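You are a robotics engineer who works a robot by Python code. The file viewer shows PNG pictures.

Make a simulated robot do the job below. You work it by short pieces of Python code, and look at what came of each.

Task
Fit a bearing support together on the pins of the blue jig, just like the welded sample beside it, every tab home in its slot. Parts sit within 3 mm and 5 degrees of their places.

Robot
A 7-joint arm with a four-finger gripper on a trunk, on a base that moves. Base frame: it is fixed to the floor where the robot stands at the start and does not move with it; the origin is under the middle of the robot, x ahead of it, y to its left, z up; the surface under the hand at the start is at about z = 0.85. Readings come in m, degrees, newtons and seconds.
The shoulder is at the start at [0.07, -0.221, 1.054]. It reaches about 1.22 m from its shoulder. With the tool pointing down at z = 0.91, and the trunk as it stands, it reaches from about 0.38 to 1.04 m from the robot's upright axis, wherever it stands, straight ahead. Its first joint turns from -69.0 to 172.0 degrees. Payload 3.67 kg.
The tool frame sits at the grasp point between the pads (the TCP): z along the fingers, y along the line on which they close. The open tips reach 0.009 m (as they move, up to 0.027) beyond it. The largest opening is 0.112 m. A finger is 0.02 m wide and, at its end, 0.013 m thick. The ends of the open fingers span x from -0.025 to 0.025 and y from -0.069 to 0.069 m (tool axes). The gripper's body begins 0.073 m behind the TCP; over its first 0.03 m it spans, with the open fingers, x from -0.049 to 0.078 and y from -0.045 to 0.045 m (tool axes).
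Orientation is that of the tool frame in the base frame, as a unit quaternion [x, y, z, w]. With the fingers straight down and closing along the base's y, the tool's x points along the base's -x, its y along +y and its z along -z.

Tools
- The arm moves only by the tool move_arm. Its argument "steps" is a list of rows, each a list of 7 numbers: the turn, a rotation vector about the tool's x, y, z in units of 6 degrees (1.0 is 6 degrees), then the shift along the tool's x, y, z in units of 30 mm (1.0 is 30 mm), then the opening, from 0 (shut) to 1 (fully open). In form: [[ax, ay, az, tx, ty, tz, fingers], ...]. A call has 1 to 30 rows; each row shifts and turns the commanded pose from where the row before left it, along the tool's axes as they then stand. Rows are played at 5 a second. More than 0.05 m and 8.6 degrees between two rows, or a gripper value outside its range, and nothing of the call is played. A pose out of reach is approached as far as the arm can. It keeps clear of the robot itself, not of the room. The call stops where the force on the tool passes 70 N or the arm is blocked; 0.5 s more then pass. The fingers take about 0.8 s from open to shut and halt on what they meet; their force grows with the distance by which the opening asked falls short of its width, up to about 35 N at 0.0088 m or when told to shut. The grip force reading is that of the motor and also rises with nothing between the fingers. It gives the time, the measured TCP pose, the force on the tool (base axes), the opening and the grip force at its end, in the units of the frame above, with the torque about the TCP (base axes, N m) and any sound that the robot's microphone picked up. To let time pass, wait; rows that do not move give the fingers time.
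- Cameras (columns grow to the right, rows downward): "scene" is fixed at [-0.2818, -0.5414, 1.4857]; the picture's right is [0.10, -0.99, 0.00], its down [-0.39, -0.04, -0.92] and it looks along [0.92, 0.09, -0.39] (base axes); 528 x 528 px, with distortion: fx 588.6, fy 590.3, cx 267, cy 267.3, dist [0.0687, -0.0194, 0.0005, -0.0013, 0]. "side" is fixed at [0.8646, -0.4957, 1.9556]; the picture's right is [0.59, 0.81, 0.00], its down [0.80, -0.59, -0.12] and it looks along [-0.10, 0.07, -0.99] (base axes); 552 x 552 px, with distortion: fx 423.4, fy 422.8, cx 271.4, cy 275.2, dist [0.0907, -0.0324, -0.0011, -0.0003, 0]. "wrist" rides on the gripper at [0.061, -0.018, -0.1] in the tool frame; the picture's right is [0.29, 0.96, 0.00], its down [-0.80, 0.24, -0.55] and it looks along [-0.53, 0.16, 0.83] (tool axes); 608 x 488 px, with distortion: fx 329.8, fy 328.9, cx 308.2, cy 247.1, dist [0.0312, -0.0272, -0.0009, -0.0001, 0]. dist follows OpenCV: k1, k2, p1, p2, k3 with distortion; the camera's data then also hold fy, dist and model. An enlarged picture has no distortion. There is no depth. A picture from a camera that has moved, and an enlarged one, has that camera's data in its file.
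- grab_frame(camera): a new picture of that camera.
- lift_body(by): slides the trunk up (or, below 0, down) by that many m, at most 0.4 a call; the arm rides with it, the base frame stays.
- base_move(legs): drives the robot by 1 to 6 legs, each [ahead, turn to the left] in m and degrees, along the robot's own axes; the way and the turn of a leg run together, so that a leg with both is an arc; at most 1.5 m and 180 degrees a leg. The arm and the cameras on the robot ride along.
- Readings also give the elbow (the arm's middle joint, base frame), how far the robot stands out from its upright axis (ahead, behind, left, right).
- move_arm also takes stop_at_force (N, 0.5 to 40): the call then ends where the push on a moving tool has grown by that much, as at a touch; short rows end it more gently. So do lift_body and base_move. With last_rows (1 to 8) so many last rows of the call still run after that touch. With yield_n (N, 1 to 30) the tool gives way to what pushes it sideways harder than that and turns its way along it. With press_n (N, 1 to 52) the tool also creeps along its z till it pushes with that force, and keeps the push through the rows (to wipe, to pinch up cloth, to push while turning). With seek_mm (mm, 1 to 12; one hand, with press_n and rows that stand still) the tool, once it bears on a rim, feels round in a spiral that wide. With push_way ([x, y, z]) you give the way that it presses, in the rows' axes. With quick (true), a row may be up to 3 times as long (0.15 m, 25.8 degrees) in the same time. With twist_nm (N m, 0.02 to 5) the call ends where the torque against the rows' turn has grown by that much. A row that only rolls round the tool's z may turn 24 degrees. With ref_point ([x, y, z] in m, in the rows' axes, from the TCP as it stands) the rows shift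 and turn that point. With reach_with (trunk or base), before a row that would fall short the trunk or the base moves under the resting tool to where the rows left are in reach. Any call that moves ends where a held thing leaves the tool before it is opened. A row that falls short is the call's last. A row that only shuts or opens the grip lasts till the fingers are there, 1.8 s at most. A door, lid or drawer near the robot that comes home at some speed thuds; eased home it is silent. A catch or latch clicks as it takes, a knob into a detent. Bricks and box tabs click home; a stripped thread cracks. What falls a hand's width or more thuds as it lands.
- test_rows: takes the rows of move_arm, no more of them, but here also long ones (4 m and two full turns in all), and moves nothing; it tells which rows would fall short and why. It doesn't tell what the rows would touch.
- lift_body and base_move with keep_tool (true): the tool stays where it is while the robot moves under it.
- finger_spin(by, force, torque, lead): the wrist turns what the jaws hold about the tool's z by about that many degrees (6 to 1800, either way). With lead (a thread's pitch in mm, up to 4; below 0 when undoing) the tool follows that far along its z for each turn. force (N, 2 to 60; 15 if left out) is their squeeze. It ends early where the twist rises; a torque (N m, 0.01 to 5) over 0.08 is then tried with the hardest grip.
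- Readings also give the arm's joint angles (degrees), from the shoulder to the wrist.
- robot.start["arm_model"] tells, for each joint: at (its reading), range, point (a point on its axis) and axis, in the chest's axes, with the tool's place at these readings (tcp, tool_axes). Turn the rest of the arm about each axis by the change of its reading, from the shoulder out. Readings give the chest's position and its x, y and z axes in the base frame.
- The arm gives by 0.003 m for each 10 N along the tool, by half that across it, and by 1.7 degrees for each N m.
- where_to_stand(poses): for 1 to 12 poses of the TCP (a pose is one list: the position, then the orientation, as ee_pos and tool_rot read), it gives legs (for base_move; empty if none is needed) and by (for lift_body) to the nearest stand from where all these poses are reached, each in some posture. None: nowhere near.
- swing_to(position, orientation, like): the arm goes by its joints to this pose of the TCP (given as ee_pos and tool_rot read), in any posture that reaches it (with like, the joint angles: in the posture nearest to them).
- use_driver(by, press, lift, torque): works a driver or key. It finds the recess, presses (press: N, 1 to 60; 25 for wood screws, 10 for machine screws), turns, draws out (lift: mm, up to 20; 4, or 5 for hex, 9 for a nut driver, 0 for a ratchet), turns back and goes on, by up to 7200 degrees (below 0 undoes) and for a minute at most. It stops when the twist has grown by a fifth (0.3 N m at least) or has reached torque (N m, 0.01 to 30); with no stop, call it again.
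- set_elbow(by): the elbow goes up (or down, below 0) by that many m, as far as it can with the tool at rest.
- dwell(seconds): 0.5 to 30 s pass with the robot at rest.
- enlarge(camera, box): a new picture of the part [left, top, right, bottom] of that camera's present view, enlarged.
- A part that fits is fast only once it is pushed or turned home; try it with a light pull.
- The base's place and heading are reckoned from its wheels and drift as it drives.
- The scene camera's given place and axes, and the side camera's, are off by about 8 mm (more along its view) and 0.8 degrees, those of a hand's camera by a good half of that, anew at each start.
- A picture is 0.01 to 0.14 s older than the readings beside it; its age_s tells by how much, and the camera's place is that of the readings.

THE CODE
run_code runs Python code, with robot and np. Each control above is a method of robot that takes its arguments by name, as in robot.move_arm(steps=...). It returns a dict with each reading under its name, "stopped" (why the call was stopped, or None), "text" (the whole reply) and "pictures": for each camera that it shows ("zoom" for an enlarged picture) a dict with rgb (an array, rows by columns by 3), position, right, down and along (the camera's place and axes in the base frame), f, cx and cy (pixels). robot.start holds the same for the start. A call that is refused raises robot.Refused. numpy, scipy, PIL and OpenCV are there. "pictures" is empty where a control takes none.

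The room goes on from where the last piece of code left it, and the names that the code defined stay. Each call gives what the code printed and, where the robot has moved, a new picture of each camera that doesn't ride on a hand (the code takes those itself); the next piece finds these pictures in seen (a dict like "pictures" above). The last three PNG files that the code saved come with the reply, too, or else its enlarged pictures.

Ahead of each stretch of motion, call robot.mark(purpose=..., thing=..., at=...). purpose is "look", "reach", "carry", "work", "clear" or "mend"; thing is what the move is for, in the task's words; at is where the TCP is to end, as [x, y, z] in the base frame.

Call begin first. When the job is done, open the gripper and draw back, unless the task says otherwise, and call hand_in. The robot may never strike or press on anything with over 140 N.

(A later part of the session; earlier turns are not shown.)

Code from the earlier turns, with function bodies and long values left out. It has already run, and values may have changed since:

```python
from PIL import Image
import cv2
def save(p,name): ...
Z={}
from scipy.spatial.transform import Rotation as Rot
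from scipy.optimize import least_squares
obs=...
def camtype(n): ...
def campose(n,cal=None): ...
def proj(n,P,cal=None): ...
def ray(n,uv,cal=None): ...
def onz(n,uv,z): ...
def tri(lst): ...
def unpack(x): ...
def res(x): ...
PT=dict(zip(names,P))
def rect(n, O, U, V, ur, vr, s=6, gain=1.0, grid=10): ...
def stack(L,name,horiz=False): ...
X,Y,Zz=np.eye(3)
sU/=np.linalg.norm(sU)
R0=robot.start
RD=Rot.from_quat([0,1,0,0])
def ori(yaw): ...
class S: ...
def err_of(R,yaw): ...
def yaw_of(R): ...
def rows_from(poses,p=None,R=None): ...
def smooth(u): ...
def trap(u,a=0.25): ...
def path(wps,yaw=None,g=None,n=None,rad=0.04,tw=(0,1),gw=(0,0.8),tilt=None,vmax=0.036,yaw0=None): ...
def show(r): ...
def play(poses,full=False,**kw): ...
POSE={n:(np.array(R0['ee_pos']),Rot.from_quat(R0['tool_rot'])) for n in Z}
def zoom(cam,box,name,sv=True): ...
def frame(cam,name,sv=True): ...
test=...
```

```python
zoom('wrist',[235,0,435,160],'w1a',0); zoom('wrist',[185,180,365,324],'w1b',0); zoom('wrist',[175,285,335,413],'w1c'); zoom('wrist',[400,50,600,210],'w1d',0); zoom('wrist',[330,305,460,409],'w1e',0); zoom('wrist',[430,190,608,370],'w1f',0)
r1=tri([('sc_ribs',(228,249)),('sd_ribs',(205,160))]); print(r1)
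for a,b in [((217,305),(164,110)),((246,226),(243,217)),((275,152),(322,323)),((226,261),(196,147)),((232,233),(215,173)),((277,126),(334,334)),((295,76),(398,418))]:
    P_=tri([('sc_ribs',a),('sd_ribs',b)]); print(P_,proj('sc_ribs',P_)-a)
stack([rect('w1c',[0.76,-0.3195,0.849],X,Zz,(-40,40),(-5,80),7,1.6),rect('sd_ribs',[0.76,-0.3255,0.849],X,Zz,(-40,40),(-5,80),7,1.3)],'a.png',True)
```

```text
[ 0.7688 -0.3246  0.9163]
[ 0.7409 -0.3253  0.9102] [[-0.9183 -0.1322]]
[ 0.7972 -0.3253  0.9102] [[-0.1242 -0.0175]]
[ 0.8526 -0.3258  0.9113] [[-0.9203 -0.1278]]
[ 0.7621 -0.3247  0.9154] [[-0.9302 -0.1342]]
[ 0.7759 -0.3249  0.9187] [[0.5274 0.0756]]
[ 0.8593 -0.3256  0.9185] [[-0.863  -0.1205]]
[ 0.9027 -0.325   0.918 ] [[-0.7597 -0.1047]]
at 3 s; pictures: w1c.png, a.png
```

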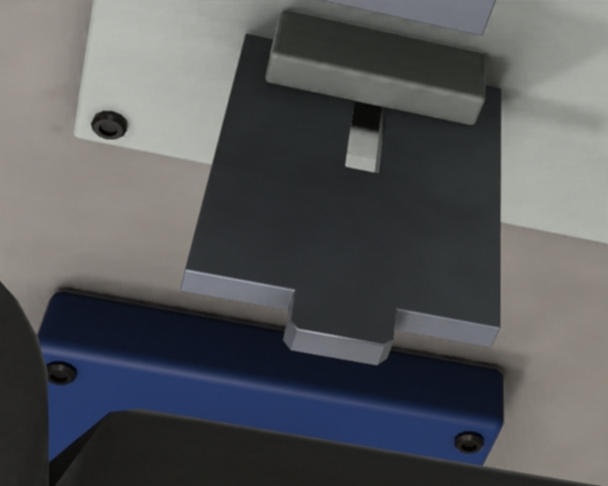

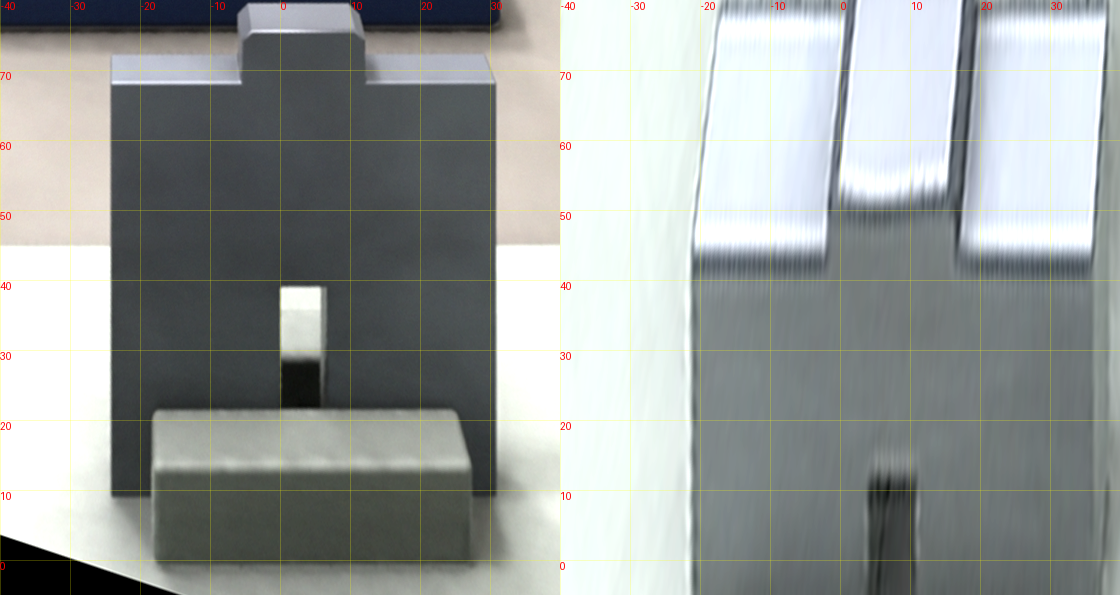

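```python
for k in ['w1a','w1b','w1d']:
    save(Z[k],k+'.png'); print(Z[k]['position'],Z[k]['along'])
```

```text
[ 0.7377 -0.1374  1.0558] [ 0.161  -0.5295 -0.8329]
[ 0.7377 -0.1374  1.0558] [ 0.161  -0.5295 -0.8329]
[ 0.7377 -0.1374  1.0558] [ 0.161  -0.5295 -0.8329]
at 3 s; pictures: w1a.png, w1b.png, w1d.png
```

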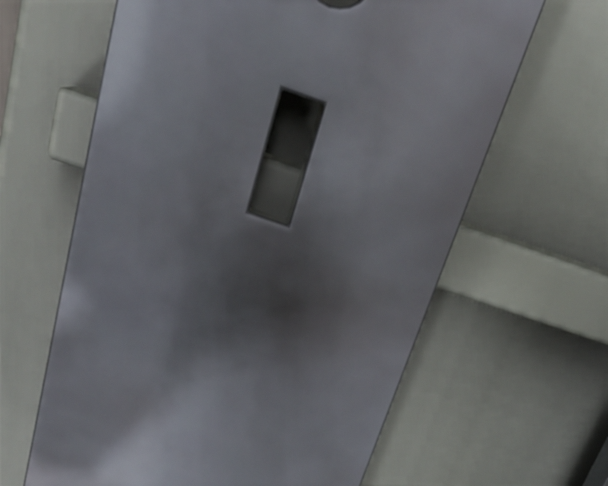

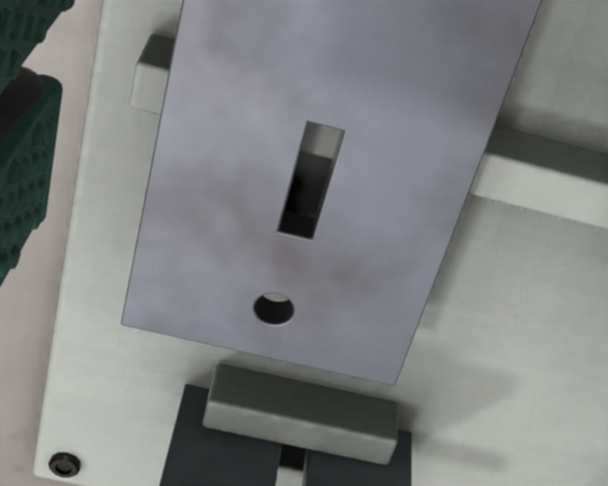

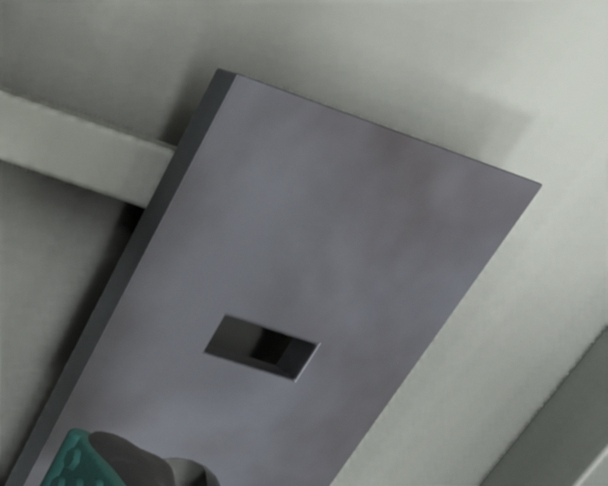

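```python
obs['w1a']={'k1':(281,87),'k2':(327,102),'k3':(290,227),'k4':(246,212)}
obs['w1b']={'bA':(121.5,324),'bD':(396,384),'bs':(273.5,309),'t_mm':(64.5,465),'l1':(306,121),'l2':(345.5,130),'l3':(313,239),'l4':(276,231)}
obs['w1d']={'tB':(237,74),'tC':(542,184.5)}
obs['w1c']={'t_mm':(109,126),'j_pm':(60,374),'j_pp':(469,443),'r1a':(183.5,280),'r1b':(495,337)}
obs['sc_ribs']={'r1a':(217,305),'r1b':(246,226),'t_mm':(307,501),'t_mp':(411,155),'bs':(88.5,376.5),'bA':(108,423),'bD':(144,337),'tA':(94.5,277),'tD':(128.5,200.5)}
obs['sd_ribs']={'r1a':(164,110),'r1b':(243,217),'t_mm':(64,134),'j_pp':(64,425),'bs':(265.5,88.5)}
obs['sd_base'].update({'k1':(377,182.5),'k2':(387,195),'k3':(356.5,218),'k4':(347,205),'l1':(198,312),'l2':(207.5,324.5),'l3':(161.5,358.5),'l4':(152,345.5)})
names=sorted({k for o in obs.values() for k in o})
names=[k for k in names if len({camtype(n) for n,o in obs.items() if k in o})>=2]
P0=np.array([tri([(n,o[k]) for n,o in obs.items() if k in o]) for k in names])
s=least_squares(res,np.r_[np.zeros(18),P0.ravel()],x_scale=1e-3)
CAL,P=unpack(s.x); print(CAL, np.sqrt(np.mean(s.fun**2)),np.abs(s.fun).max())
PT=dict(zip(names,P))
for k in names: print(k,PT[k])
stack([rect('w1c',[0.76,PT['r1a'][1]+0.003,0.85],X,Zz,(-35,45),(-5,85),7,1.6),rect('w1e',[0.875,PT['r1a'][1]+0.003,0.85],X,Zz,(-35,45),(-5,85),7,1.3)],'a.png',True)
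```

```text
{'scene': array([-0.004 , -0.0009,  0.0172, -0.0028, -0.0138,  0.0077]), 'side': array([-0.0049, -0.0059, -0.0048,  0.0019,  0.0007, -0.0073]), 'wrist': array([ 0.0011, -0.0021, -0.0028, -0.0026, -0.0004,  0.0019])} 0.7028898230420464 2.5317154209236747
bA [ 0.7219 -0.2866  0.8801]
bB [ 0.7217 -0.1034  0.881 ]
bC [ 0.7793 -0.1029  0.8806]
bD [ 0.7797 -0.2865  0.8803]
bl [ 0.7504 -0.116   0.8812]
boss [0.8685 0.0118 0.8864]
bs [ 0.7504 -0.2738  0.8808]
c_mm [ 0.7416 -0.6502  0.8816]
c_mp [ 0.7878 -0.6509  0.882 ]
c_pm [ 0.7415 -0.4521  0.8813]
c_pp [ 0.788 -0.452  0.882]
j_mm [ 0.7126 -0.673   0.8714]
j_mp [ 0.8165 -0.6731  0.8715]
j_pm [ 0.7127 -0.4295  0.8715]
j_pp [ 0.8167 -0.4297  0.8717]
k1 [ 0.747  -0.1325  0.8801]
k2 [ 0.7541 -0.1323  0.8803]
k3 [ 0.7541 -0.1495  0.8802]
k4 [ 0.7469 -0.1494  0.8803]
l1 [ 0.7468 -0.2306  0.8804]
l2 [ 0.754  -0.2304  0.8803]
l3 [ 0.7541 -0.2555  0.88  ]
l4 [ 0.7469 -0.2555  0.8802]
pinL [ 0.7647 -0.4724  0.8981]
pinS [ 0.7646 -0.6301  0.8978]
r1a [ 0.7367 -0.3219  0.9183]
r1b [ 0.7922 -0.3218  0.9185]
s_b1 [ 1.0136 -0.031   0.8609]
s_b2 [1.0312 0.024  0.8611]
s_b4 [ 1.189  -0.0858  0.8605]
s_boss [ 1.1016 -0.029   0.9559]
s_hl [ 1.0344 -0.0073  0.8616]
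s_t1 [ 1.0378 -0.0393  0.9298]
s_t2 [1.0554 0.0157 0.9297]
s_t4 [ 1.1636 -0.0782  0.9296]
tA [ 0.8216 -0.2602  0.8798]
tB [ 0.8214 -0.1289  0.8807]
tC [ 0.8789 -0.1288  0.881 ]
tD [ 0.8789 -0.2601  0.8807]
t_mm [ 0.7128 -0.3535  0.8595]
t_mp [ 0.9667 -0.3535  0.8599]
t_pm [ 0.7126 -0.09    0.8602]
t_pp [ 0.9661 -0.0898  0.8606]
th [ 0.8498 -0.2026  0.881 ]
w_m_top [ 0.9403 -0.2577  0.9255]
w_p_top [ 0.9395 -0.1257  0.9258]
at 3 s; pictures: a.png
```

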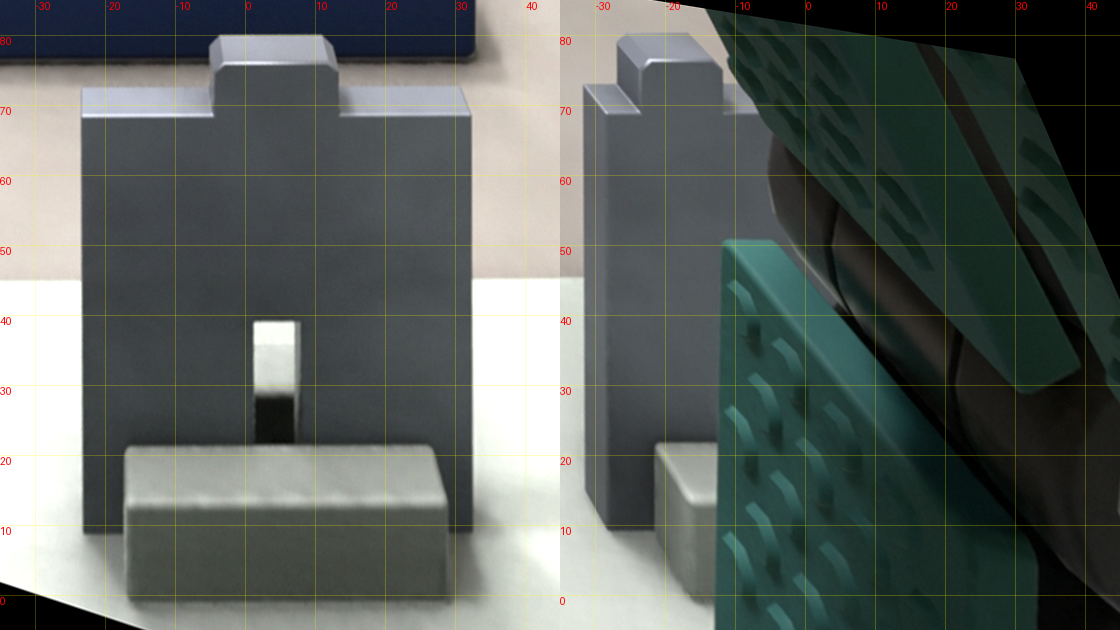

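```python
src=r'''
from scipy.ndimage import map_coordinates, gaussian_filter
V={}; PRI={}
def addv(k,val,sig=None,mean=None):
    V[k]=np.array(val,float).reshape(-1)
    if sig is not None: PRI[k]=(V[k].copy() if mean is None else np.array(mean,float),np.ones(len(V[k]))*np.array(sig,float))
class Rec:
    def __init__(s): s.u=set()
    def __getitem__(s,k): s.u.add(k); return V[k]
def T_(p,R):
    T=np.eye(4); T[:3,:3]=R.as_matrix() if hasattr(R,'as_matrix') else R; T[:3,3]=p; return T
def dT(v): return T_(v[:3]/1e3,cv2.Rodrigues(np.radians(v[3:]))[0])
def oT(v): return T_(v[:3]/1e3,cv2.Rodrigues(np.radians([v[3],v[4],0.]))[0]@cv2.Rodrigues(np.radians([0,0.,v[5]]))[0])
def Tv(T):
    y=np.degrees(np.arctan2(T[1,0]-T[0,1],T[0,0]+T[1,1])); t=np.degrees(cv2.Rodrigues(T[:3,:3]@cv2.Rodrigues(np.radians([0,0,-y]))[0])[0].ravel())
    return np.r_[T[:3,3]*1e3,t[:2],y]
def ap(T,P): return np.asarray(P)@T[:3,:3].T+T[:3,3]
inv=np.linalg.inv
def repT(p):
    R=np.array([p['right'],p['down'],p['along']]).T; u,_,vt=np.linalg.svd(R); return T_(p['position'],u@vt)
HE0=repT({'position':[0.061,-0.018,-0.1],'right':[0.288,0.9576,0],'down':[-0.797,0.2395,-0.5545],'along':[-0.531,0.16,0.832]})
STOP={}; IMS={}
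def add_stop(k,r,wimg=None):
    STOP[k]={'T':T_(r['ee_pos'],Rot.from_quat(r['tool_rot'])),'gap':r['finger_gap'],'w':repT(Z[wimg]) if wimg else None}
    addv('tool_'+k,np.zeros(6),[.5,.5,.5,.12,.12,.12])
def toolT(v,k): return STOP[k]['T']@dT(v['tool_'+k])
_rep={}
def camT(v,n):
    c=camtype(n)
    if c=='wrist': return toolT(v,IMS[n])@HE0@dT(v['nom'])@dT(v['he'])
    if c not in _rep: _rep[c]=repT(Z[n])
    return _rep[c]@dT(v[c])
def campose(n,cal=None):
    T=camT(cal or V,n); return T[:3,3],T[:3,:3]
def circ(c,r,n=24,cw=False):
    a=np.arange(n)*2*np.pi/n*(-1 if cw else 1); return np.c_[c[0]+r*np.cos(a),c[1]+r*np.sin(a)]
def rc(u0,u1,v0,v1,cw=False):
    p=np.array([[u0,v0],[u1,v0],[u1,v1],[u0,v1]],float); return p[::-1] if cw else p
AXZ=np.eye(3); AXW=np.array([[1,0,0],[0,0,1.],[0,-1,0]]).T
# a prism: (loops, lo, hi, axes)
def m_base(v):
    L,W,T,h,rl,rs,sw,k0,k1,l0,l1=v['d_base']
    return [([rc(-L/2,L/2,-W/2,W/2),circ((h,0),rl,cw=1),circ((-h,0),rs,cw=1),rc(k0,k1,-sw/2,sw/2,1),rc(l0,l1,-sw/2,sw/2,1)],-T,0,AXZ)]
def m_top(v):
    L,W,T,hb,rb,sw,a,b,s1,s2,s3=v['d_top']
    return [([rc(-L/2,L/2,-W/2,W/2),circ((hb,0),rb,cw=1),rc(b-sw/2,b+sw/2,-s1,s1,1),rc(a-sw/2,a+sw/2,s2,s3,1),rc(a-sw/2,a+sw/2,-s3,-s2,1)],-T,0,AXZ)]
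def m_web(v):
    L,H,t,a,b,nw,nd,c=v['d_web']; k0,k1,l0,l1,th,tc=v['d_tab']
    p=[(-L/2,0)]
    for u0,u1 in((l0,l1),(k0,k1)): p+=[(u0,0),(u0,-th+tc),(u0+tc,-th),(u1-tc,-th),(u1,-th+tc),(u1,0)]
    p+=[(L/2,0),(L/2,H)]
    for u in(a,b): p+=[(u+nw/2+c,H),(u+nw/2,H-c),(u+nw/2,H-nd),(u-nw/2,H-nd),(u-nw/2,H-c),(u-nw/2-c,H)]
    p+=[(-L/2,H)]
    return [([np.array(p)],-t/2,t/2,AXW)]
def m_rib(v,two):
    W,H,t,nw,nd,th,c,s1,s2,s3=v['d_rib']
    p=[(-W/2,0),(-nw/2-c,0),(-nw/2,c),(-nw/2,nd),(nw/2,nd),(nw/2,c),(nw/2+c,0),(W/2,0),(W/2,H)]
    for u1,u0 in([(s3,s2),(-s2,-s3)] if two else [(s1,-s1)]): p+=[(u1,H),(u1,H+th-c),(u1-c,H+th),(u0+c,H+th),(u0,H+th-c),(u0,H)]
    p+=[(-W/2,H)]
    return [([np.array(p)],-t/2,t/2,AXW)]
def m_jig(v):
    L,W,T,h,rl,rs,ph,c=v['d_jig']
    return [([rc(-L/2,L/2,-W/2,W/2)],-T,0,AXZ),([circ((h,0),rl)],0,ph-c,AXZ),([circ((-h,0),rs)],0,ph-c,AXZ)]
def m_boss(v):
    R,r,H,rs,hs=v['d_boss']
    return [([circ((0,0),R,40),circ((0,0),r,cw=1)],0,H,AXZ),([circ((0,0),rs,32)],-hs,0,AXZ)]
def m_tray(v):
    L,W=v['d_tray']; return [([rc(-L/2,L/2,-W/2,W/2)],-5,0,AXZ)]
MOD={'base':m_base,'top':m_top,'web':m_web,'rib1':lambda v:m_rib(v,0),'rib2':lambda v:m_rib(v,1),'jig':m_jig,'boss':m_boss,'tray':m_tray}
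def edges(prs):
    E=[]
    for loops,lo,hi,A in prs:
        for p in loops:
            a=np.c_[p,np.full(len(p),lo)]@A.T; b=np.c_[p,np.full(len(p),hi)]@A.T
            E+=[np.stack([a,np.roll(a,-1,0)],1),np.stack([b,np.roll(b,-1,0)],1),np.stack([a,b],1)]
    return np.concatenate(E)/1e3
def edge_normals(prs):
    N=[]
    for loops,lo,hi,A in prs:
        for p in loops:
            d=np.roll(p,-1,0)-p; n=np.c_[d[:,1],-d[:,0],np.zeros(len(p))]; n=(n/np.linalg.norm(n,axis=1)[:,None])@A.T; z=np.tile(A[:,2],(len(p),1))
            N+=[np.stack([n,-z],1),np.stack([n,z],1),np.stack([n,np.roll(n,1,0)],1)]
    return np.concatenate(N)
def inpoly(q,loops):
    c=np.zeros(len(q),bool)
    for p in loops:
        a=p[None]; b=np.roll(p,-1,0)[None]; x=q[:,None,0]; y=q[:,None,1]
        with np.errstate(all='ignore'): c^=((((a[...,1]>y)!=(b[...,1]>y))&(x<(b[...,0]-a[...,0])*(y-a[...,1])/(b[...,1]-a[...,1])+a[...,0])).sum(1)%2).astype(bool)
    return c
def blocked(P,C,prs,T):
    out=np.zeros(len(P),bool); Ti=inv(T)
    for loops,lo,hi,A in prs:
        p=ap(Ti,P)*1e3@A; c=ap(Ti,C)*1e3@A; d=c-p; ln=np.linalg.norm(d,axis=1); d=d/ln[:,None]
        with np.errstate(all='ignore'):
            for z in(lo,hi):
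                t=(z-p[:,2])/d[:,2]; out|=(t>0.15)&(t<ln)&inpoly(p[:,:2]+t[:,None]*d[:,:2],loops)
            for l in loops:
                e=(np.roll(l,-1,0)-l)[None]; w=l[None]-p[:,None,:2]; dd=d[:,None]
                den=dd[...,0]*e[...,1]-dd[...,1]*e[...,0]; t=(w[...,0]*e[...,1]-w[...,1]*e[...,0])/den; u=(w[...,0]*dd[...,1]-w[...,1]*dd[...,0])/den
                z=p[:,None,2]+t*dd[...,2]; out|=((t>0.15)&(t<ln[:,None])&(u>=0)&(u<=1)&(z>lo)&(z<hi)).any(1)
    return out
AXG=np.array([[0,1,0],[0,0,1.],[1,0,0]]).T
def tipz(gap): return 27-(56-np.sqrt(56**2-(gap*500-15)**2))
def grip_prisms(gap,wrist):
    g=gap*500; tz=tipz(gap); out=[]
    for s in(1,-1):
        p=np.array([(g-1,tz+1.5),(g+15,tz+1.5),(g+21,tz-50),(g+21,tz-58),(40,-86),(16,-80),(16,-70),(g-3,tz-54)])*[s,1]
        out.append(([p],-26.5,26.5,AXG))
    out.append(([rc(-30,30,-43,43)],-150,-76,AXZ)); out.append(([rc(-52,-28,-25,25)],-135,-80,AXZ))
    if not wrist: out+=[([circ((0,0),52,12)],-280,-140,AXZ),([rc(30,95,-40,5)],-150,-90,AXZ)]
    return out
INST={}   # name -> (model, pose function)
SCENE={}  # stop -> list of instances
OCC=[]    # plain occluders, functions giving (prisms,T)
def inst(k,model,val,sig=(50,50,50,.05,.05,20)):
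    addv('p_'+k,val,sig); INST[k]=(model,lambda v,k=k:oT(v['p_'+k]))
def samples(n,k,step=5):
    m,pf=INST[k]; prs=MOD[m](V); T=pf(V); E=ap(T,edges(prs)); N=edge_normals(prs)@T[:3,:3].T; Tc=camT(V,n); C=Tc[:3,3]
    vd=C-E.mean(1); fr=(N*vd[:,None]).sum(2)>0; sm=(N[:,0]*N[:,1]).sum(1)>0.9
    ok=np.where(sm,fr[:,0]!=fr[:,1],fr.any(1))&(((E-C)@Tc[:3,2]).min(1)>0.02)
    h,w=Z[n]['rgb'].shape[:2]; I=[];t=[]
    for i in np.where(ok)[0]:
        uv=proj(n,E[i]); l=np.linalg.norm(uv[1]-uv[0]); m_=int(min(max(1,l/step),400)); I+=[i]*m_; t+=list((np.arange(m_)+.5)/m_)
    if not I: return None
    I=np.array(I);t=np.array(t); P=E[I,0]+(E[I,1]-E[I,0])*t[:,None]; uv=proj(n,P)
    keep=(uv[:,0]>6)&(uv[:,0]<w-7)&(uv[:,1]>6)&(uv[:,1]<h-7); I,t,P,uv=I[keep],t[keep],P[keep],uv[keep]
    if not len(I): return None
    st=IMS[n]; b=blocked(P,C,grip_prisms(STOP[st]['gap'],camtype(n)=='wrist'),toolT(V,st))
    for j in SCENE[st]: b|=blocked(P,C,MOD[INST[j][0]](V),INST[j][1](V))
    for f in OCC: b|=blocked(P,C,*f())
    if n in MASK: b|=inpoly(uv,[np.array(MASK[n],float)])
    I,t,P,uv=I[~b],t[~b],P[~b],uv[~b]
    if not len(I): return None
    d=proj(n,P+(E[I,1]-E[I,0])*0.01)-uv; d/=np.linalg.norm(d,axis=1)[:,None]+1e-12
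    return I,t,uv,np.c_[-d[:,1],d[:,0]]
MASK={}; BLK={}; _sm={}; MATCH={}
def match(n,w=4,only=None,sig=1.5):
    if n not in _sm or _sm[n][0] is not Z[n]: _sm[n]=(Z[n],gaussian_filter(np.sqrt(Z[n]['rgb'].astype(float)+8)*16,(0.8,0.8,0)))
    im=_sm[n][1]; SS={k:samples(n,k) for k in SCENE[IMS[n]]}; SS={k:s for k,s in SS.items() if s is not None}
    if not SS: return
    AU=np.concatenate([s[2] for s in SS.values()]); AN=np.concatenate([s[3] for s in SS.values()])
    for k,(I,t,uv,nr) in SS.items():
        if (only and k not in only) or INST[k][0]=='tray': continue
        BLK.pop((n,k),None); MATCH.pop((n,k),None)
        D=AU[None]-uv[:,None]; dn=(D*nr[:,None]).sum(2); dt=D[...,0]*nr[:,None,1]-D[...,1]*nr[:,None,0]
        par=(np.abs(nr@AN.T)>0.85)&(np.abs(dt)<3.5)&(np.abs(dn)>0.7)
        hi=np.where(par&(dn>0),dn,99).min(1); lo=np.where(par&(dn<0),dn,-99).max(1)
        o=np.arange(-w-1,w+1.01,0.25); tg=np.c_[nr[:,1],-nr[:,0]]; prof=0
        for a in(-1.5,0,1.5):
            q=uv[:,None]+o[None,:,None]*nr[:,None]+a*tg[:,None]
            prof=prof+np.stack([map_coordinates(im[...,c],[q[...,1],q[...,0]],order=1,mode='nearest') for c in range(3)],-1)/3
        g=np.linalg.norm(prof[:,8:]-prof[:,:-8],axis=2); oo=o[4:-4]
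        pk=np.zeros_like(g); pk[:,1:-1]=np.where((g[:,1:-1]>=g[:,2:])&(g[:,1:-1]>=g[:,:-2]),g[:,1:-1],0)
        pk*=(oo[None]<hi[:,None]*0.6)&(oo[None]>lo[:,None]*0.6); j=(pk*np.exp(-(oo/(1.5*w))**2)).argmax(1); ar=np.arange(len(j))
        ok=(pk[ar,j]>7)&(hi>2.8)&(lo<-2.8)
        if ok.sum()<3: continue
        tgt=(uv+oo[j][:,None]*nr)[ok]; cnt=np.bincount(I[ok])[I[ok]]; wt=1/np.sqrt(np.maximum(1,cnt/8))/sig
        def f(v,n=n,k=k,I=I[ok],t=t[ok],tgt=tgt,nr=nr[ok]):
            E=edges(MOD[INST[k][0]](v))[I]; P=ap(INST[k][1](v),E[:,0]+(E[:,1]-E[:,0])*t[:,None])
            return ((proj(n,P,v)-tgt)*nr).sum(1)
        BLK[(n,k)]=(f,wt,True); MATCH[(n,k)]=tgt
def pt_obs(n,key,fn,uv,sig=1.0): BLK[(n,'pt',key)]=(lambda v:(proj(n,fn(v),v)-np.array(uv)).ravel(),1/sig,False)
def stop_blocks():
    for k,s in STOP.items():
        if s['w'] is not None:
            def f(v,k=k,s=s):
                D=inv(s['w'])@toolT(v,k)@HE0@dT(v['nom']); return np.r_[D[:3,3]*1e3/0.55,np.degrees(cv2.Rodrigues(D[:3,:3])[0].ravel())/0.12]
            BLK[('stop',k)]=(f,1.0,False)
def solve(free=None,it=3,c=1.0):
    stop_blocks(); ks=[k for k in V if free is None or k in free]; off={};o=0
    for k in ks: off[k]=o; o+=len(V[k])
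    for _ in range(it):
        H=np.eye(o)*1e-6; b=np.zeros(o)
        for k in ks:
            if k in PRI:
                m,s=PRI[k]; i=np.arange(len(m))+off[k]; H[i,i]+=1/s**2; b[i]+=(V[k]-m)/s**2
        for key,(f,wt,rob) in BLK.items():
            R=Rec(); r=f(R); us=[k for k in R.u if k in off]
            if not us: continue
            w=wt*(1/np.sqrt(1+(r/c)**2) if rob else np.ones(len(r))); J=[];ix=[]
            for k in us:
                for i in range(len(V[k])):
                    V[k][i]+=1e-3; J.append((f(V)-r)/1e-3); V[k][i]-=1e-3; ix.append(off[k]+i)
            J=np.array(J).T*w[:,None]; H[np.ix_(ix,ix)]+=J.T@J; b[ix]+=J.T@(r*w)
        d=-np.linalg.solve(H,b)
        for k in ks: V[k]+=d[off[k]:off[k]+len(V[k])]
    S.cov=inv(H); S.off=off; sd=np.sqrt(np.diag(S.cov)); return {k:sd[off[k]:off[k]+len(V[k])] for k in ks}
def overlay(n,sc=1.5,gain=1.0):
    im=cv2.resize(np.clip(Z[n]['rgb']*float(gain),0,255).astype(np.uint8),None,fx=sc,fy=sc,interpolation=cv2.INTER_CUBIC)
    for k in SCENE[IMS[n]]:
        s=samples(n,k,4)
        if s is not None:
            for u in s[2]: cv2.circle(im,tuple(int(round(a*16)) for a in (u+.5)*sc-.5),10,(255,30,30),-1,cv2.LINE_AA,4)
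    return Image.fromarray(im)
def report(pref=None):
    for key,(f,wt,rob) in BLK.items():
        if pref is None or key[0] in pref:
            r=f(V); print(key,len(r),'%.2f'%np.median(np.abs(r)) if rob else r.round(1),end='; ')
    print()
'''
open('fit.py','w').write(src); exec(src)
cs=np.array([5,5,9,.5,.5,.5])
for c,k,f_ in (('scene','scene',1),('side','side',1),('wrist','he',.55)): addv(k,np.r_[CAL[c][:3]*1e3,np.degrees(CAL[c][3:])],cs*f_,np.zeros(6))
addv('nom',np.zeros(6),[.3,.3,.3,.15,.15,.15])
add_stop('s0',R0,'w0'); add_stop('s1',S.last,'w1')
for n in Z: IMS[n]='s1' if (n.startswith('w1') or n=='sc_h1') else 's0'
addv('d_base',[183.4,57.7,8,78.9,5.6,4.1,7.2,45.3,62,-61,-36],2)
addv('d_top',[131.3,57.6,8,8.3,12.6,7.2,40.2,-27.6,9.6,10.4,23.6],2)
addv('d_web',[131.5,60,6,40.2,-27.6,6.8,30.3,2],2)
addv('d_tab',[45.8,61.6,-60.4,-36.4,7,1.5],1.0)
addv('d_rib',[55.6,60,6,6.8,30.3,7,1.5,9,11,23],2)
addv('d_jig',[198.5,46.4,12,78.9,5,3.5,16,1.5],2)
addv('d_boss',[18,6,26,12,7],2); addv('d_tray',[278,268],5)
mm=lambda *k:np.mean([PT[i] for i in k],0)*1e3
inst('base0','base',[*mm('bA','bB','bC','bD'),0,0,90]); inst('top0','top',[*mm('tA','tB','tC','tD'),0,0,-90])
inst('web0','web',[*(mm('w_m_top','w_p_top')-[0,0,60]),0,0,-90],(50,50,50,.1,2,20))
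inst('rib10','rib1',[*(mm('r1a','r1b')-[0,0,60]),0,0,0],(50,50,50,2,.1,20)); inst('rib20','rib2',[874.3,-322,858.8,0,0,0],(50,50,50,2,.1,20))
inst('jig','jig',[*mm('c_mm','c_mp','c_pm','c_pp'),0,0,90]); inst('boss0','boss',[*(mm('boss')-[0,0,26]),0,0,0],(50,50,50,.05,.05,.01))
inst('tray','tray',[*(mm('t_mm','t_mp','t_pm','t_pp')-[0,0,1.5]),0,0,90])
sy=np.degrees(np.arctan2(sU[1],sU[0]))
inst('sbase','base',[*mm('s_b2','s_b4'),0,0,sy])
def rel(v,m):
    H=v['d_web'][1]; a,b=v['d_top'][6:8]; T=v['d_top'][2]
    return oT(np.array({'web':[0,0,0,0,0,0],'rib2':[a,0,0,0,0,90],'rib1':[b,0,0,0,0,90],'top':[0,0,H+T,0,0,0],'boss':[v['d_top'][3],0,H+T,0,0,0]}[m],float))
for m in ['web','rib1','rib2','top','boss']:
    addv('ps_'+m,np.zeros(6),[2,2,2,.1,.1,.1]); INST['s'+m]=(m,lambda v,m=m:oT(v['p_sbase'])@rel(v,m)@dT(v['ps_'+m]))
SAMPLE=['sbase','sweb','srib1','srib2','stop','sboss']
SCENE['s0']=SCENE['s1']=['base0','top0','web0','rib10','rib20','jig','boss0','tray']+SAMPLE
OCC[:]=[lambda:([([rc(-24,24,3.1,14),rc(-24,24,-14,-3.1)],0,14,AXZ)],oT(V['p_rib10'])),lambda:([([rc(-24,24,3.1,14),rc(-24,24,-14,-3.1)],0,14,AXZ)],oT(V['p_rib20'])),lambda:([([rc(-63,63,3.1,14),rc(-63,63,-14,-3.1)],-8,14,AXZ)],oT(V['p_web0']))]
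# screws as points
for k in ['t_mm','t_mp','t_pm','t_pp','j_mm','j_mp','j_pm','j_pp']:
    addv('q_'+k,PT[k]*1e3,20)
    for n,o in obs.items():
        if k in o: pt_obs(n,k,lambda v,k=k:v['q_'+k]/1e3,o[k],1.2)
BLK[('flat',)]=(lambda v:np.r_[np.diff([v['q_t_'+k][2] for k in('mm','mp','pp','pm')]),np.diff([v['q_j_'+k][2] for k in('mm','mp','pp','pm')])],1/0.15,False)
USE=[n for n in Z if n not in('w0','w1','sc_grip0','sd_grip0')]
import time; t0=time.time()
for w in (5,3,2.5):
    for n in USE: match(n,w)
    sd=solve(it=2); print(time.time()-t0)
for k in V:
    if not k.startswith('q_'): print(k,V[k].round(2),sd[k].round(2))
stack([overlay('sd_tray'),overlay('sc_tray')],'a.png',True); stack([overlay('w1c'),overlay('w_top')],'b.png',True); stack([overlay('w_jig'),overlay('sc_jigS')],'c.png',True)
```

```text
6.512988090515137
12.703857898712158
18.793343544006348
scene [-4.15 -2.66 16.38 -0.29 -0.73  0.39] [2.92 2.56 2.39 0.04 0.16 0.07]
side [-0.33 -2.56 -5.83  0.26 -0.24 -0.39] [1.42 1.34 3.17 0.06 0.06 0.17]
he [ 1.35 -1.84 -1.72 -0.08 -0.2   0.01] [0.57 1.53 2.28 0.08 0.12 0.15]
nom [-0.28  0.01 -0.08 -0.06 -0.    0.04] [0.26 0.26 0.26 0.09 0.09 0.09]
tool_s0 [ 0.04 -0.63  0.01 -0.11  0.01 -0.06] [0.39 0.39 0.37 0.08 0.08 0.08]
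tool_s1 [-0.17 -0.13 -0.22  0.02 -0.02  0.03] [0.39 0.39 0.37 0.08 0.08 0.08]
d_base [183.67  57.98   7.56  79.     5.39   3.91   6.74  45.35  62.17 -60.42 -35.52] [0.38 0.14 0.07 0.16 0.05 0.04 0.07 0.13 0.16 0.16 0.12]
d_top [131.71  57.89   7.73   8.04  12.54   7.22  40.04 -27.98   9.54  10.38  23.55] [0.28 0.14 0.07 0.07 0.05 0.07 0.11 0.08 0.06 0.09 0.1 ]
d_web [131.72  59.91   6.    40.01 -27.95   6.81  30.01   1.93] [0.29 0.31 0.08 0.12 0.11 0.08 0.18 0.09]
d_tab [ 45.8   61.78 -60.4  -36.4    7.     1.5 ] [1.   0.36 1.   1.   1.   1.  ]
d_rib [55.77 59.95  5.71  6.59 30.62  7.67  1.57  8.98 10.77 23.1 ] [0.14 0.31 0.05 0.11 0.33 0.11 0.09 0.09 0.12 0.14]
d_jig [199.2   47.28  11.58  79.02   5.02   3.48  16.19   1.31] [0.44 0.22 0.16 0.17 0.06 0.06 1.42 1.42]
d_boss [17.88  5.96 25.23 12.02  6.91] [0.06 0.08 0.14 0.34 0.35]
d_tray [278. 268.] [5. 5.]
p_base0 [ 750.36 -195.64  879.42    0.     -0.01   90.02] [0.51 0.5  2.75 0.04 0.05 0.17]
p_top0 [ 849.79 -195.41  879.44   -0.01   -0.01  -89.98] [0.64 0.69 2.76 0.04 0.05 0.18]
p_web0 [ 939.79 -192.55  864.89   -0.01   -0.39  -89.97] [0.81 0.92 2.79 0.06 0.25 0.19]
p_rib10 [ 764.51 -322.75  857.5    -0.18    0.03   -0.04] [0.57 0.55 2.77 0.11 0.07 0.2 ]
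p_rib20 [ 874.55 -322.7   857.51   -0.1    -0.02   -0.04] [0.7  0.78 2.78 0.12 0.08 0.21]
p_jig [ 764.53 -552.56  881.35    0.01   -0.02   90.01] [1.07 0.81 2.75 0.04 0.05 0.18]
p_boss0 [868.83  11.12 858.92  -0.    -0.     0.  ] [1.   0.9  2.78 0.05 0.05 0.01]
p_tray [ 839.54 -221.67  858.56    0.      0.     90.  ] [49.94 49.94 49.94  0.05  0.05 20.  ]
p_sbase [1109.71  -31.98  859.23    0.01   -0.01  162.47] [1.24 1.46 2.8  0.04 0.04 0.18]
ps_web [-0.22 -0.15  0.19  0.   -0.03  0.01] [0.28 0.23 0.26 0.1  0.09 0.08]
ps_rib1 [-0.01  0.03  0.39  0.   -0.   -0.02] [0.2  0.22 0.22 0.1  0.1  0.1 ]
ps_rib2 [-0.03  0.22  0.28  0.01 -0.02 -0.  ] [0.19 0.22 0.22 0.1  0.09 0.09]
ps_top [ 0.15  0.05  0.71 -0.02  0.    0.01] [0.17 0.16 0.32 0.09 0.07 0.08]
ps_boss [-0.07  0.03  1.34 -0.02  0.02 -0.  ] [0.18 0.17 0.34 0.1  0.1  0.1 ]
at 3 s; pictures: a.png, b.png, c.png
```

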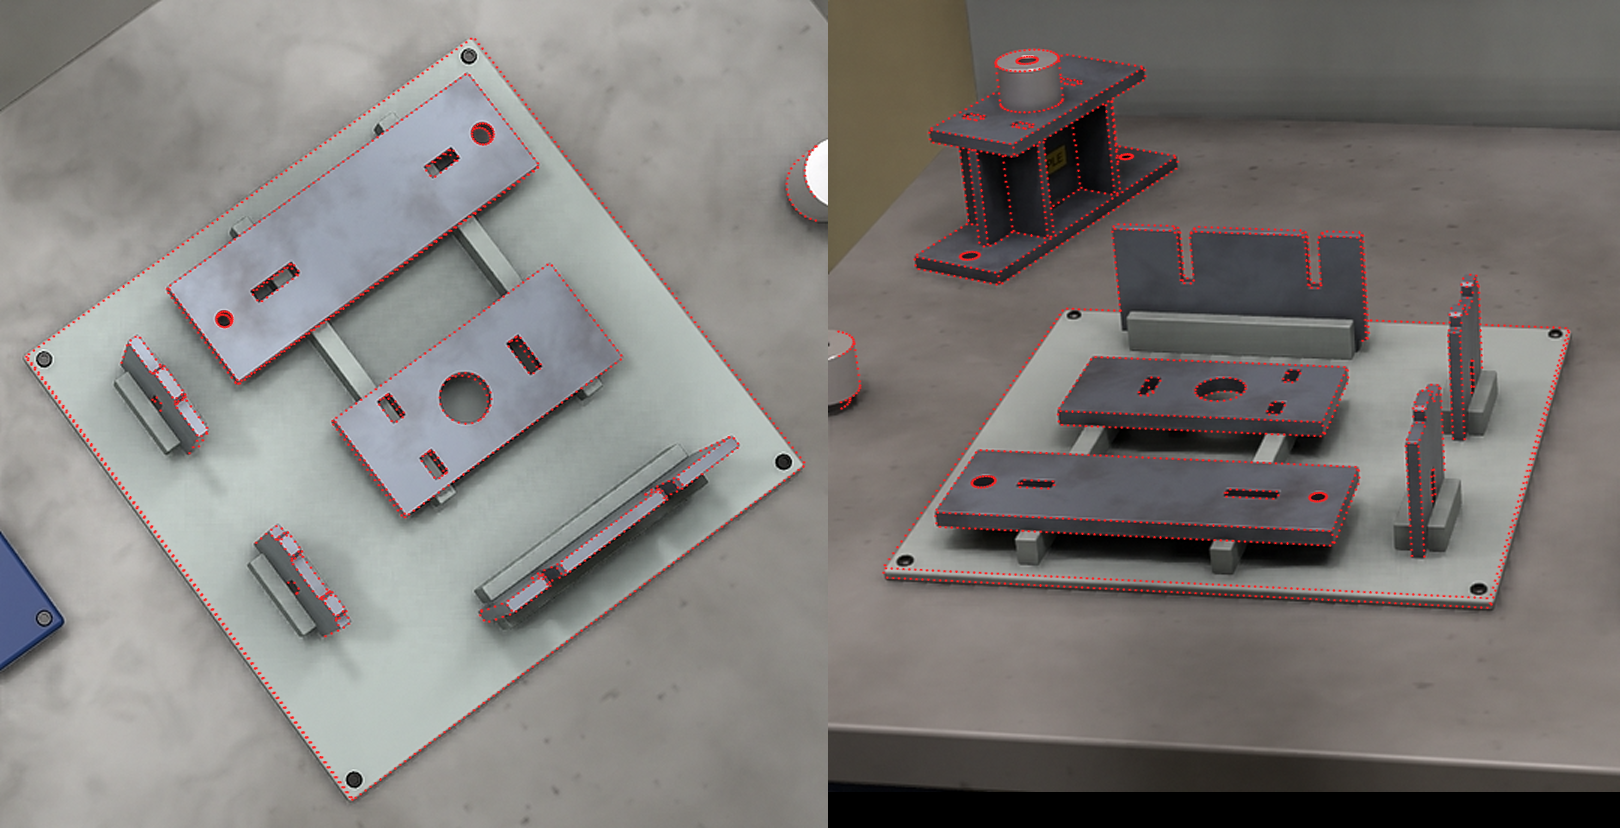

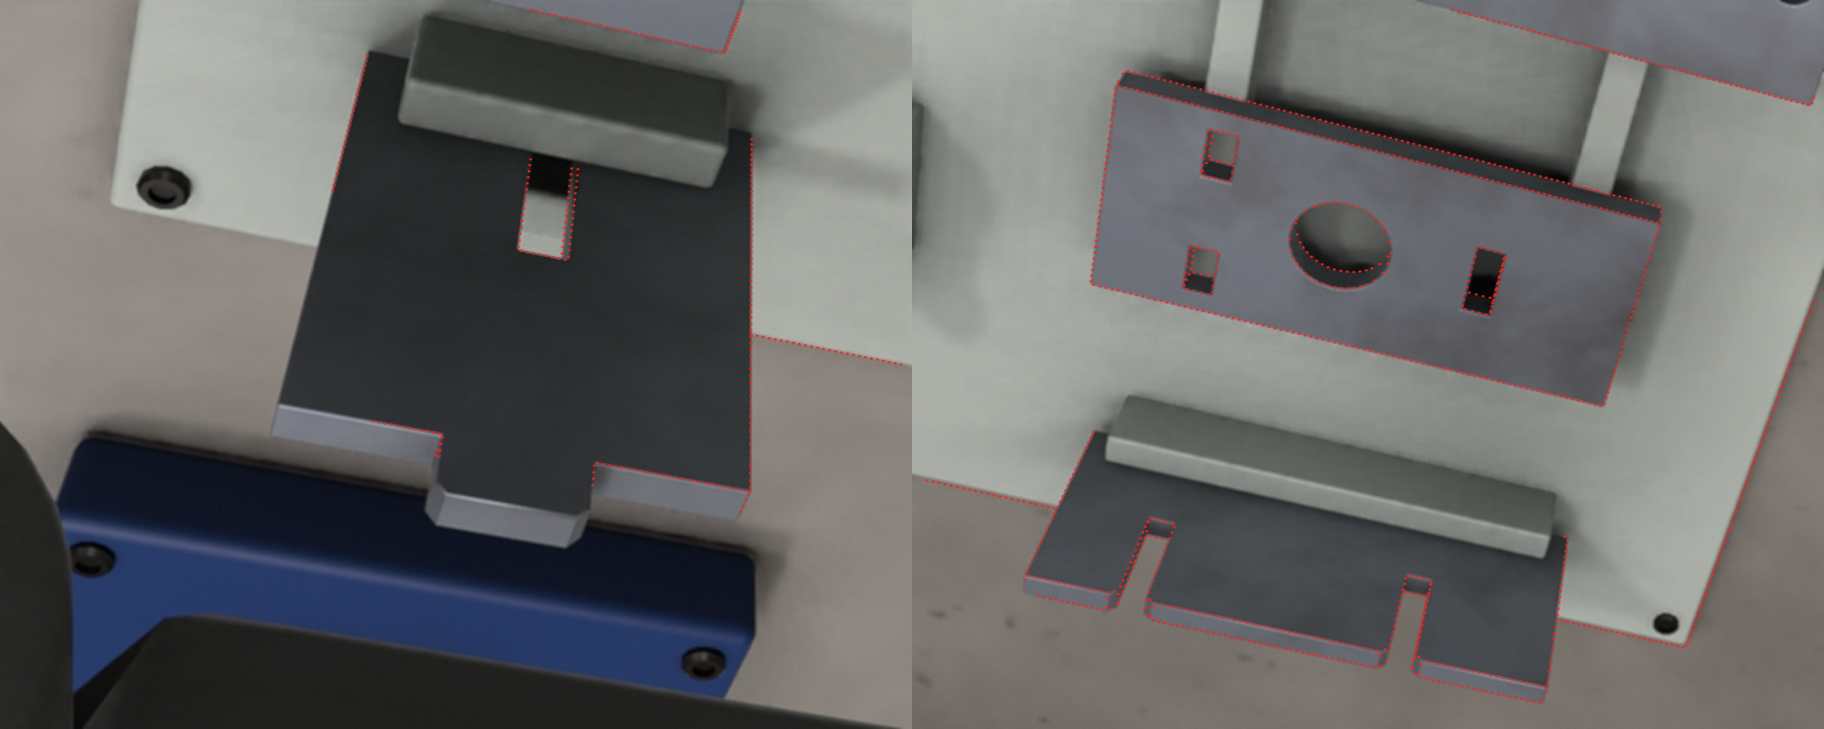

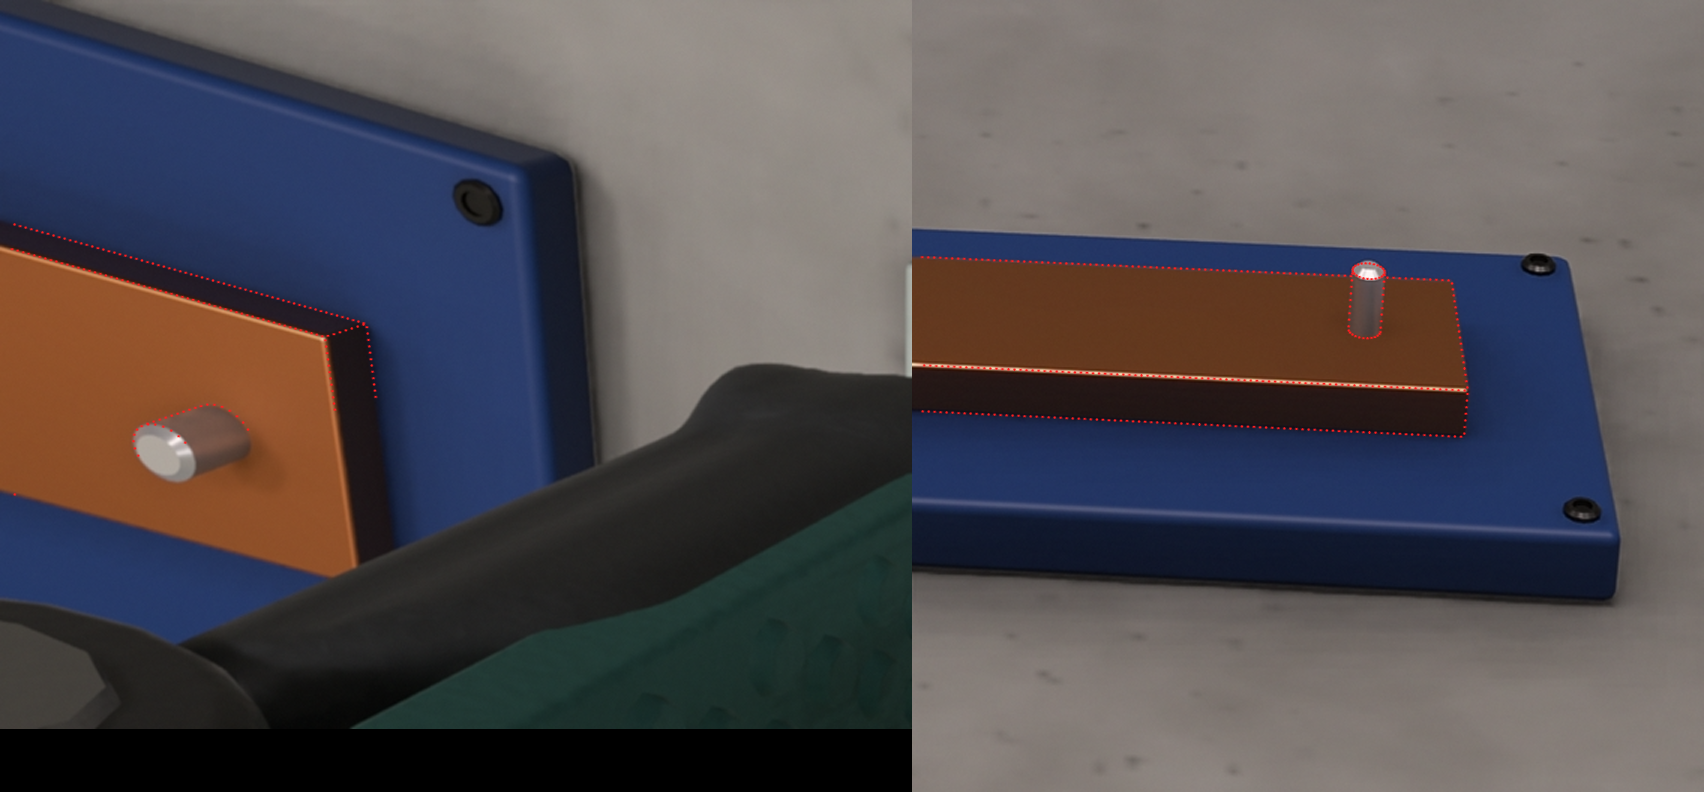

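```python
zoom('wrist',[40,105,240,265],'w1g',0); zoom('wrist',[380,180,560,324],'w1h',0); zoom('scene',[110,235,198,323],'sc_h1g',0)
for n in ['w1g','w1h','sc_h1g']: IMS[n]='s1'
addv('g_scr',[22,-43,-130,-88],20); addv('g_cap',[27,28,-79],20); addv('g_kn',[25,10,56],20)
def scr(sx,top,sy=1): return lambda v,: np.array([sx*v['g_scr'][0],sy*v['g_scr'][1],v['g_scr'][2 if top else 3]])/1e3
def cap(sy,sx=1): return lambda v: np.array([sx*v['g_cap'][0],sy*v['g_cap'][1],v['g_cap'][2]])/1e3
def kn(sy,st,sx=1):
    def f(v):
        y=STOP[st]['gap']*500+v['g_kn'][1]; return np.array([sx*v['g_kn'][0],sy*y,v['g_cap'][2]+np.sqrt(v['g_kn'][2]**2-(y-v['g_cap'][1])**2)])/1e3
    return f
def gobs(n,key,fn,uv,sig=1.2): pt_obs(n,key,lambda v:ap(toolT(v,IMS[n]),fn(v)),uv,sig)
gobs('sc_grip0','c+',cap(1),(104,189)); gobs('sc_grip0','c-',cap(-1),(266,191)); gobs('sc_grip0','k-',kn(-1,'s0'),(397,300))
for n,L in {'sc_grip0':[(1,1,(292,33)),(1,0,(307,160)),(-1,0,(344,136))],'sd_grip0':[(1,1,(235,104)),(1,0,(214,188)),(-1,1,(323,214)),(-1,0,(296,293))],'sc_h1':[(1,1,(149,85)),(-1,1,(226,86)),(1,0,(157,163)),(-1,0,(234,165))]}.items():
    for sx,t,uv in L: gobs(n,('scr',sx,t),scr(sx,t),uv)
gobs('w0','c-',cap(-1),(106,393),2); gobs('w0','c+',cap(1),(553,459),2)
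gobs('w1','k-',kn(-1,'s1'),(99,164)); gobs('w1','k+',kn(1,'s1'),(519,275))
sd=solve(it=3)
for k in ['scene','side','he','nom','tool_s0','tool_s1','g_scr','g_cap','g_kn','d_base','p_base0','p_jig']: print(k,V[k].round(2),sd[k].round(2))
report(['sc_grip0','sd_grip0','sc_h1','w0','w1'])
T1=toolT(V,'s1');T0=toolT(V,'s0')
stack([rect('w1g',ap(T1,[0,-0.04,0]),T1[:3,0],-T1[:3,2],(-35,35),(-35,35),7,1.5,5),rect('w1h',ap(T1,[0,0.04,0]),T1[:3,0],-T1[:3,2],(-35,35),(-35,35),7,1.5,5),rect('sc_h1g',ap(T1,[0,0.04,0]),T1[:3,0],-T1[:3,2],(-35,35),(-35,35),7,1.5,5),rect('sc_grip0',ap(T0,[0.025,0,0]),T0[:3,1],-T0[:3,2],(-85,-35),(-35,35),7,1.5,5)],'a.png',True)
```

```text
scene [-5.33 -2.5  14.88 -0.29 -0.65  0.42] [2.19 2.48 2.16 0.04 0.12 0.06]
side [-0.63 -1.62 -6.94  0.28 -0.22 -0.32] [1.13 1.03 2.99 0.05 0.05 0.13]
he [ 2.07 -1.78 -1.5  -0.08 -0.24  0.06] [0.33 1.47 2.19 0.08 0.1  0.12]
nom [-0.22  0.03 -0.07 -0.06  0.02  0.06] [0.25 0.26 0.26 0.09 0.09 0.09]
tool_s0 [-0.14 -0.87 -0.03 -0.06 -0.04 -0.06] [0.33 0.33 0.36 0.07 0.08 0.07]
tool_s1 [ 0.01 -0.32 -0.18  0.05 -0.    0.03] [0.34 0.33 0.36 0.08 0.08 0.07]
g_scr [  19.15  -40.63 -130.71  -88.6 ] [0.15 0.3  2.63 2.63]
g_cap [ 26.45  28.31 -79.46] [0.49 0.26 2.62]
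g_kn [26.24 13.51 55.5 ] [0.38 0.32 0.44]
d_base [183.95  58.08   7.57  79.11   5.39   3.91   6.76  45.41  62.25 -60.53 -35.59] [0.34 0.13 0.07 0.15 0.05 0.04 0.07 0.12 0.15 0.14 0.12]
p_base0 [ 750.93 -195.49  878.92    0.     -0.01   89.96] [0.36 0.38 2.66 0.04 0.05 0.13]
p_jig [ 764.74 -552.98  880.85    0.01   -0.02   89.95] [0.86 0.74 2.67 0.04 0.05 0.14]
('sc_h1', 'base0') 298 0.25; ('sc_h1', 'top0') 137 0.25; ('sc_h1', 'web0') 49 0.27; ('sc_h1', 'rib10') 79 0.25; ('sc_h1', 'rib20') 66 0.26; ('sc_h1', 'sbase') 78 0.22; ('sc_h1', 'sweb') 24 0.23; ('sc_h1', 'srib2') 17 0.24; ('sc_grip0', 'pt', 'c+') 2 [ 0.5 -0.3]; ('sc_grip0', 'pt', 'c-') 2 [ 0.3 -0.3]; ('sc_grip0', 'pt', 'k-') 2 [-0.3  0.7]; ('sc_grip0', 'pt', ('scr', 1, 1)) 2 [-0.6 -0.7]; ('sc_grip0', 'pt', ('scr', 1, 0)) 2 [-0.9 -0.7]; ('sc_grip0', 'pt', ('scr', -1, 0)) 2 [-0.1 -0.1]; ('sd_grip0', 'pt', ('scr', 1, 1)) 2 [-0.1  0.1]; ('sd_grip0', 'pt', ('scr', 1, 0)) 2 [-0.7  0. ]; ('sd_grip0', 'pt', ('scr', -1, 1)) 2 [0.1 0.8]; ('sd_grip0', 'pt', ('scr', -1, 0)) 2 [ 0.2 -0.2]; ('sc_h1', 'pt', ('scr', 1, 1)) 2 [ 0.4 -0.6]; ('sc_h1', 'pt', ('scr', -1, 1)) 2 [-0.3  0.8]; ('sc_h1', 'pt', ('scr', 1, 0)) 2 [0.8 0.4]; ('sc_h1', 'pt', ('scr', -1, 0)) 2 [-1.  1.]; ('w0', 'pt', 'c-') 2 [ 0.5 -2.4]; ('w0', 'pt', 'c+') 2 [-0.2  2.2]; ('w1', 'pt', 'k-') 2 [0. 1.]; ('w1', 'pt', 'k+') 2 [ 1.  -0.4];
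at 3 s; pictures: a.png
```

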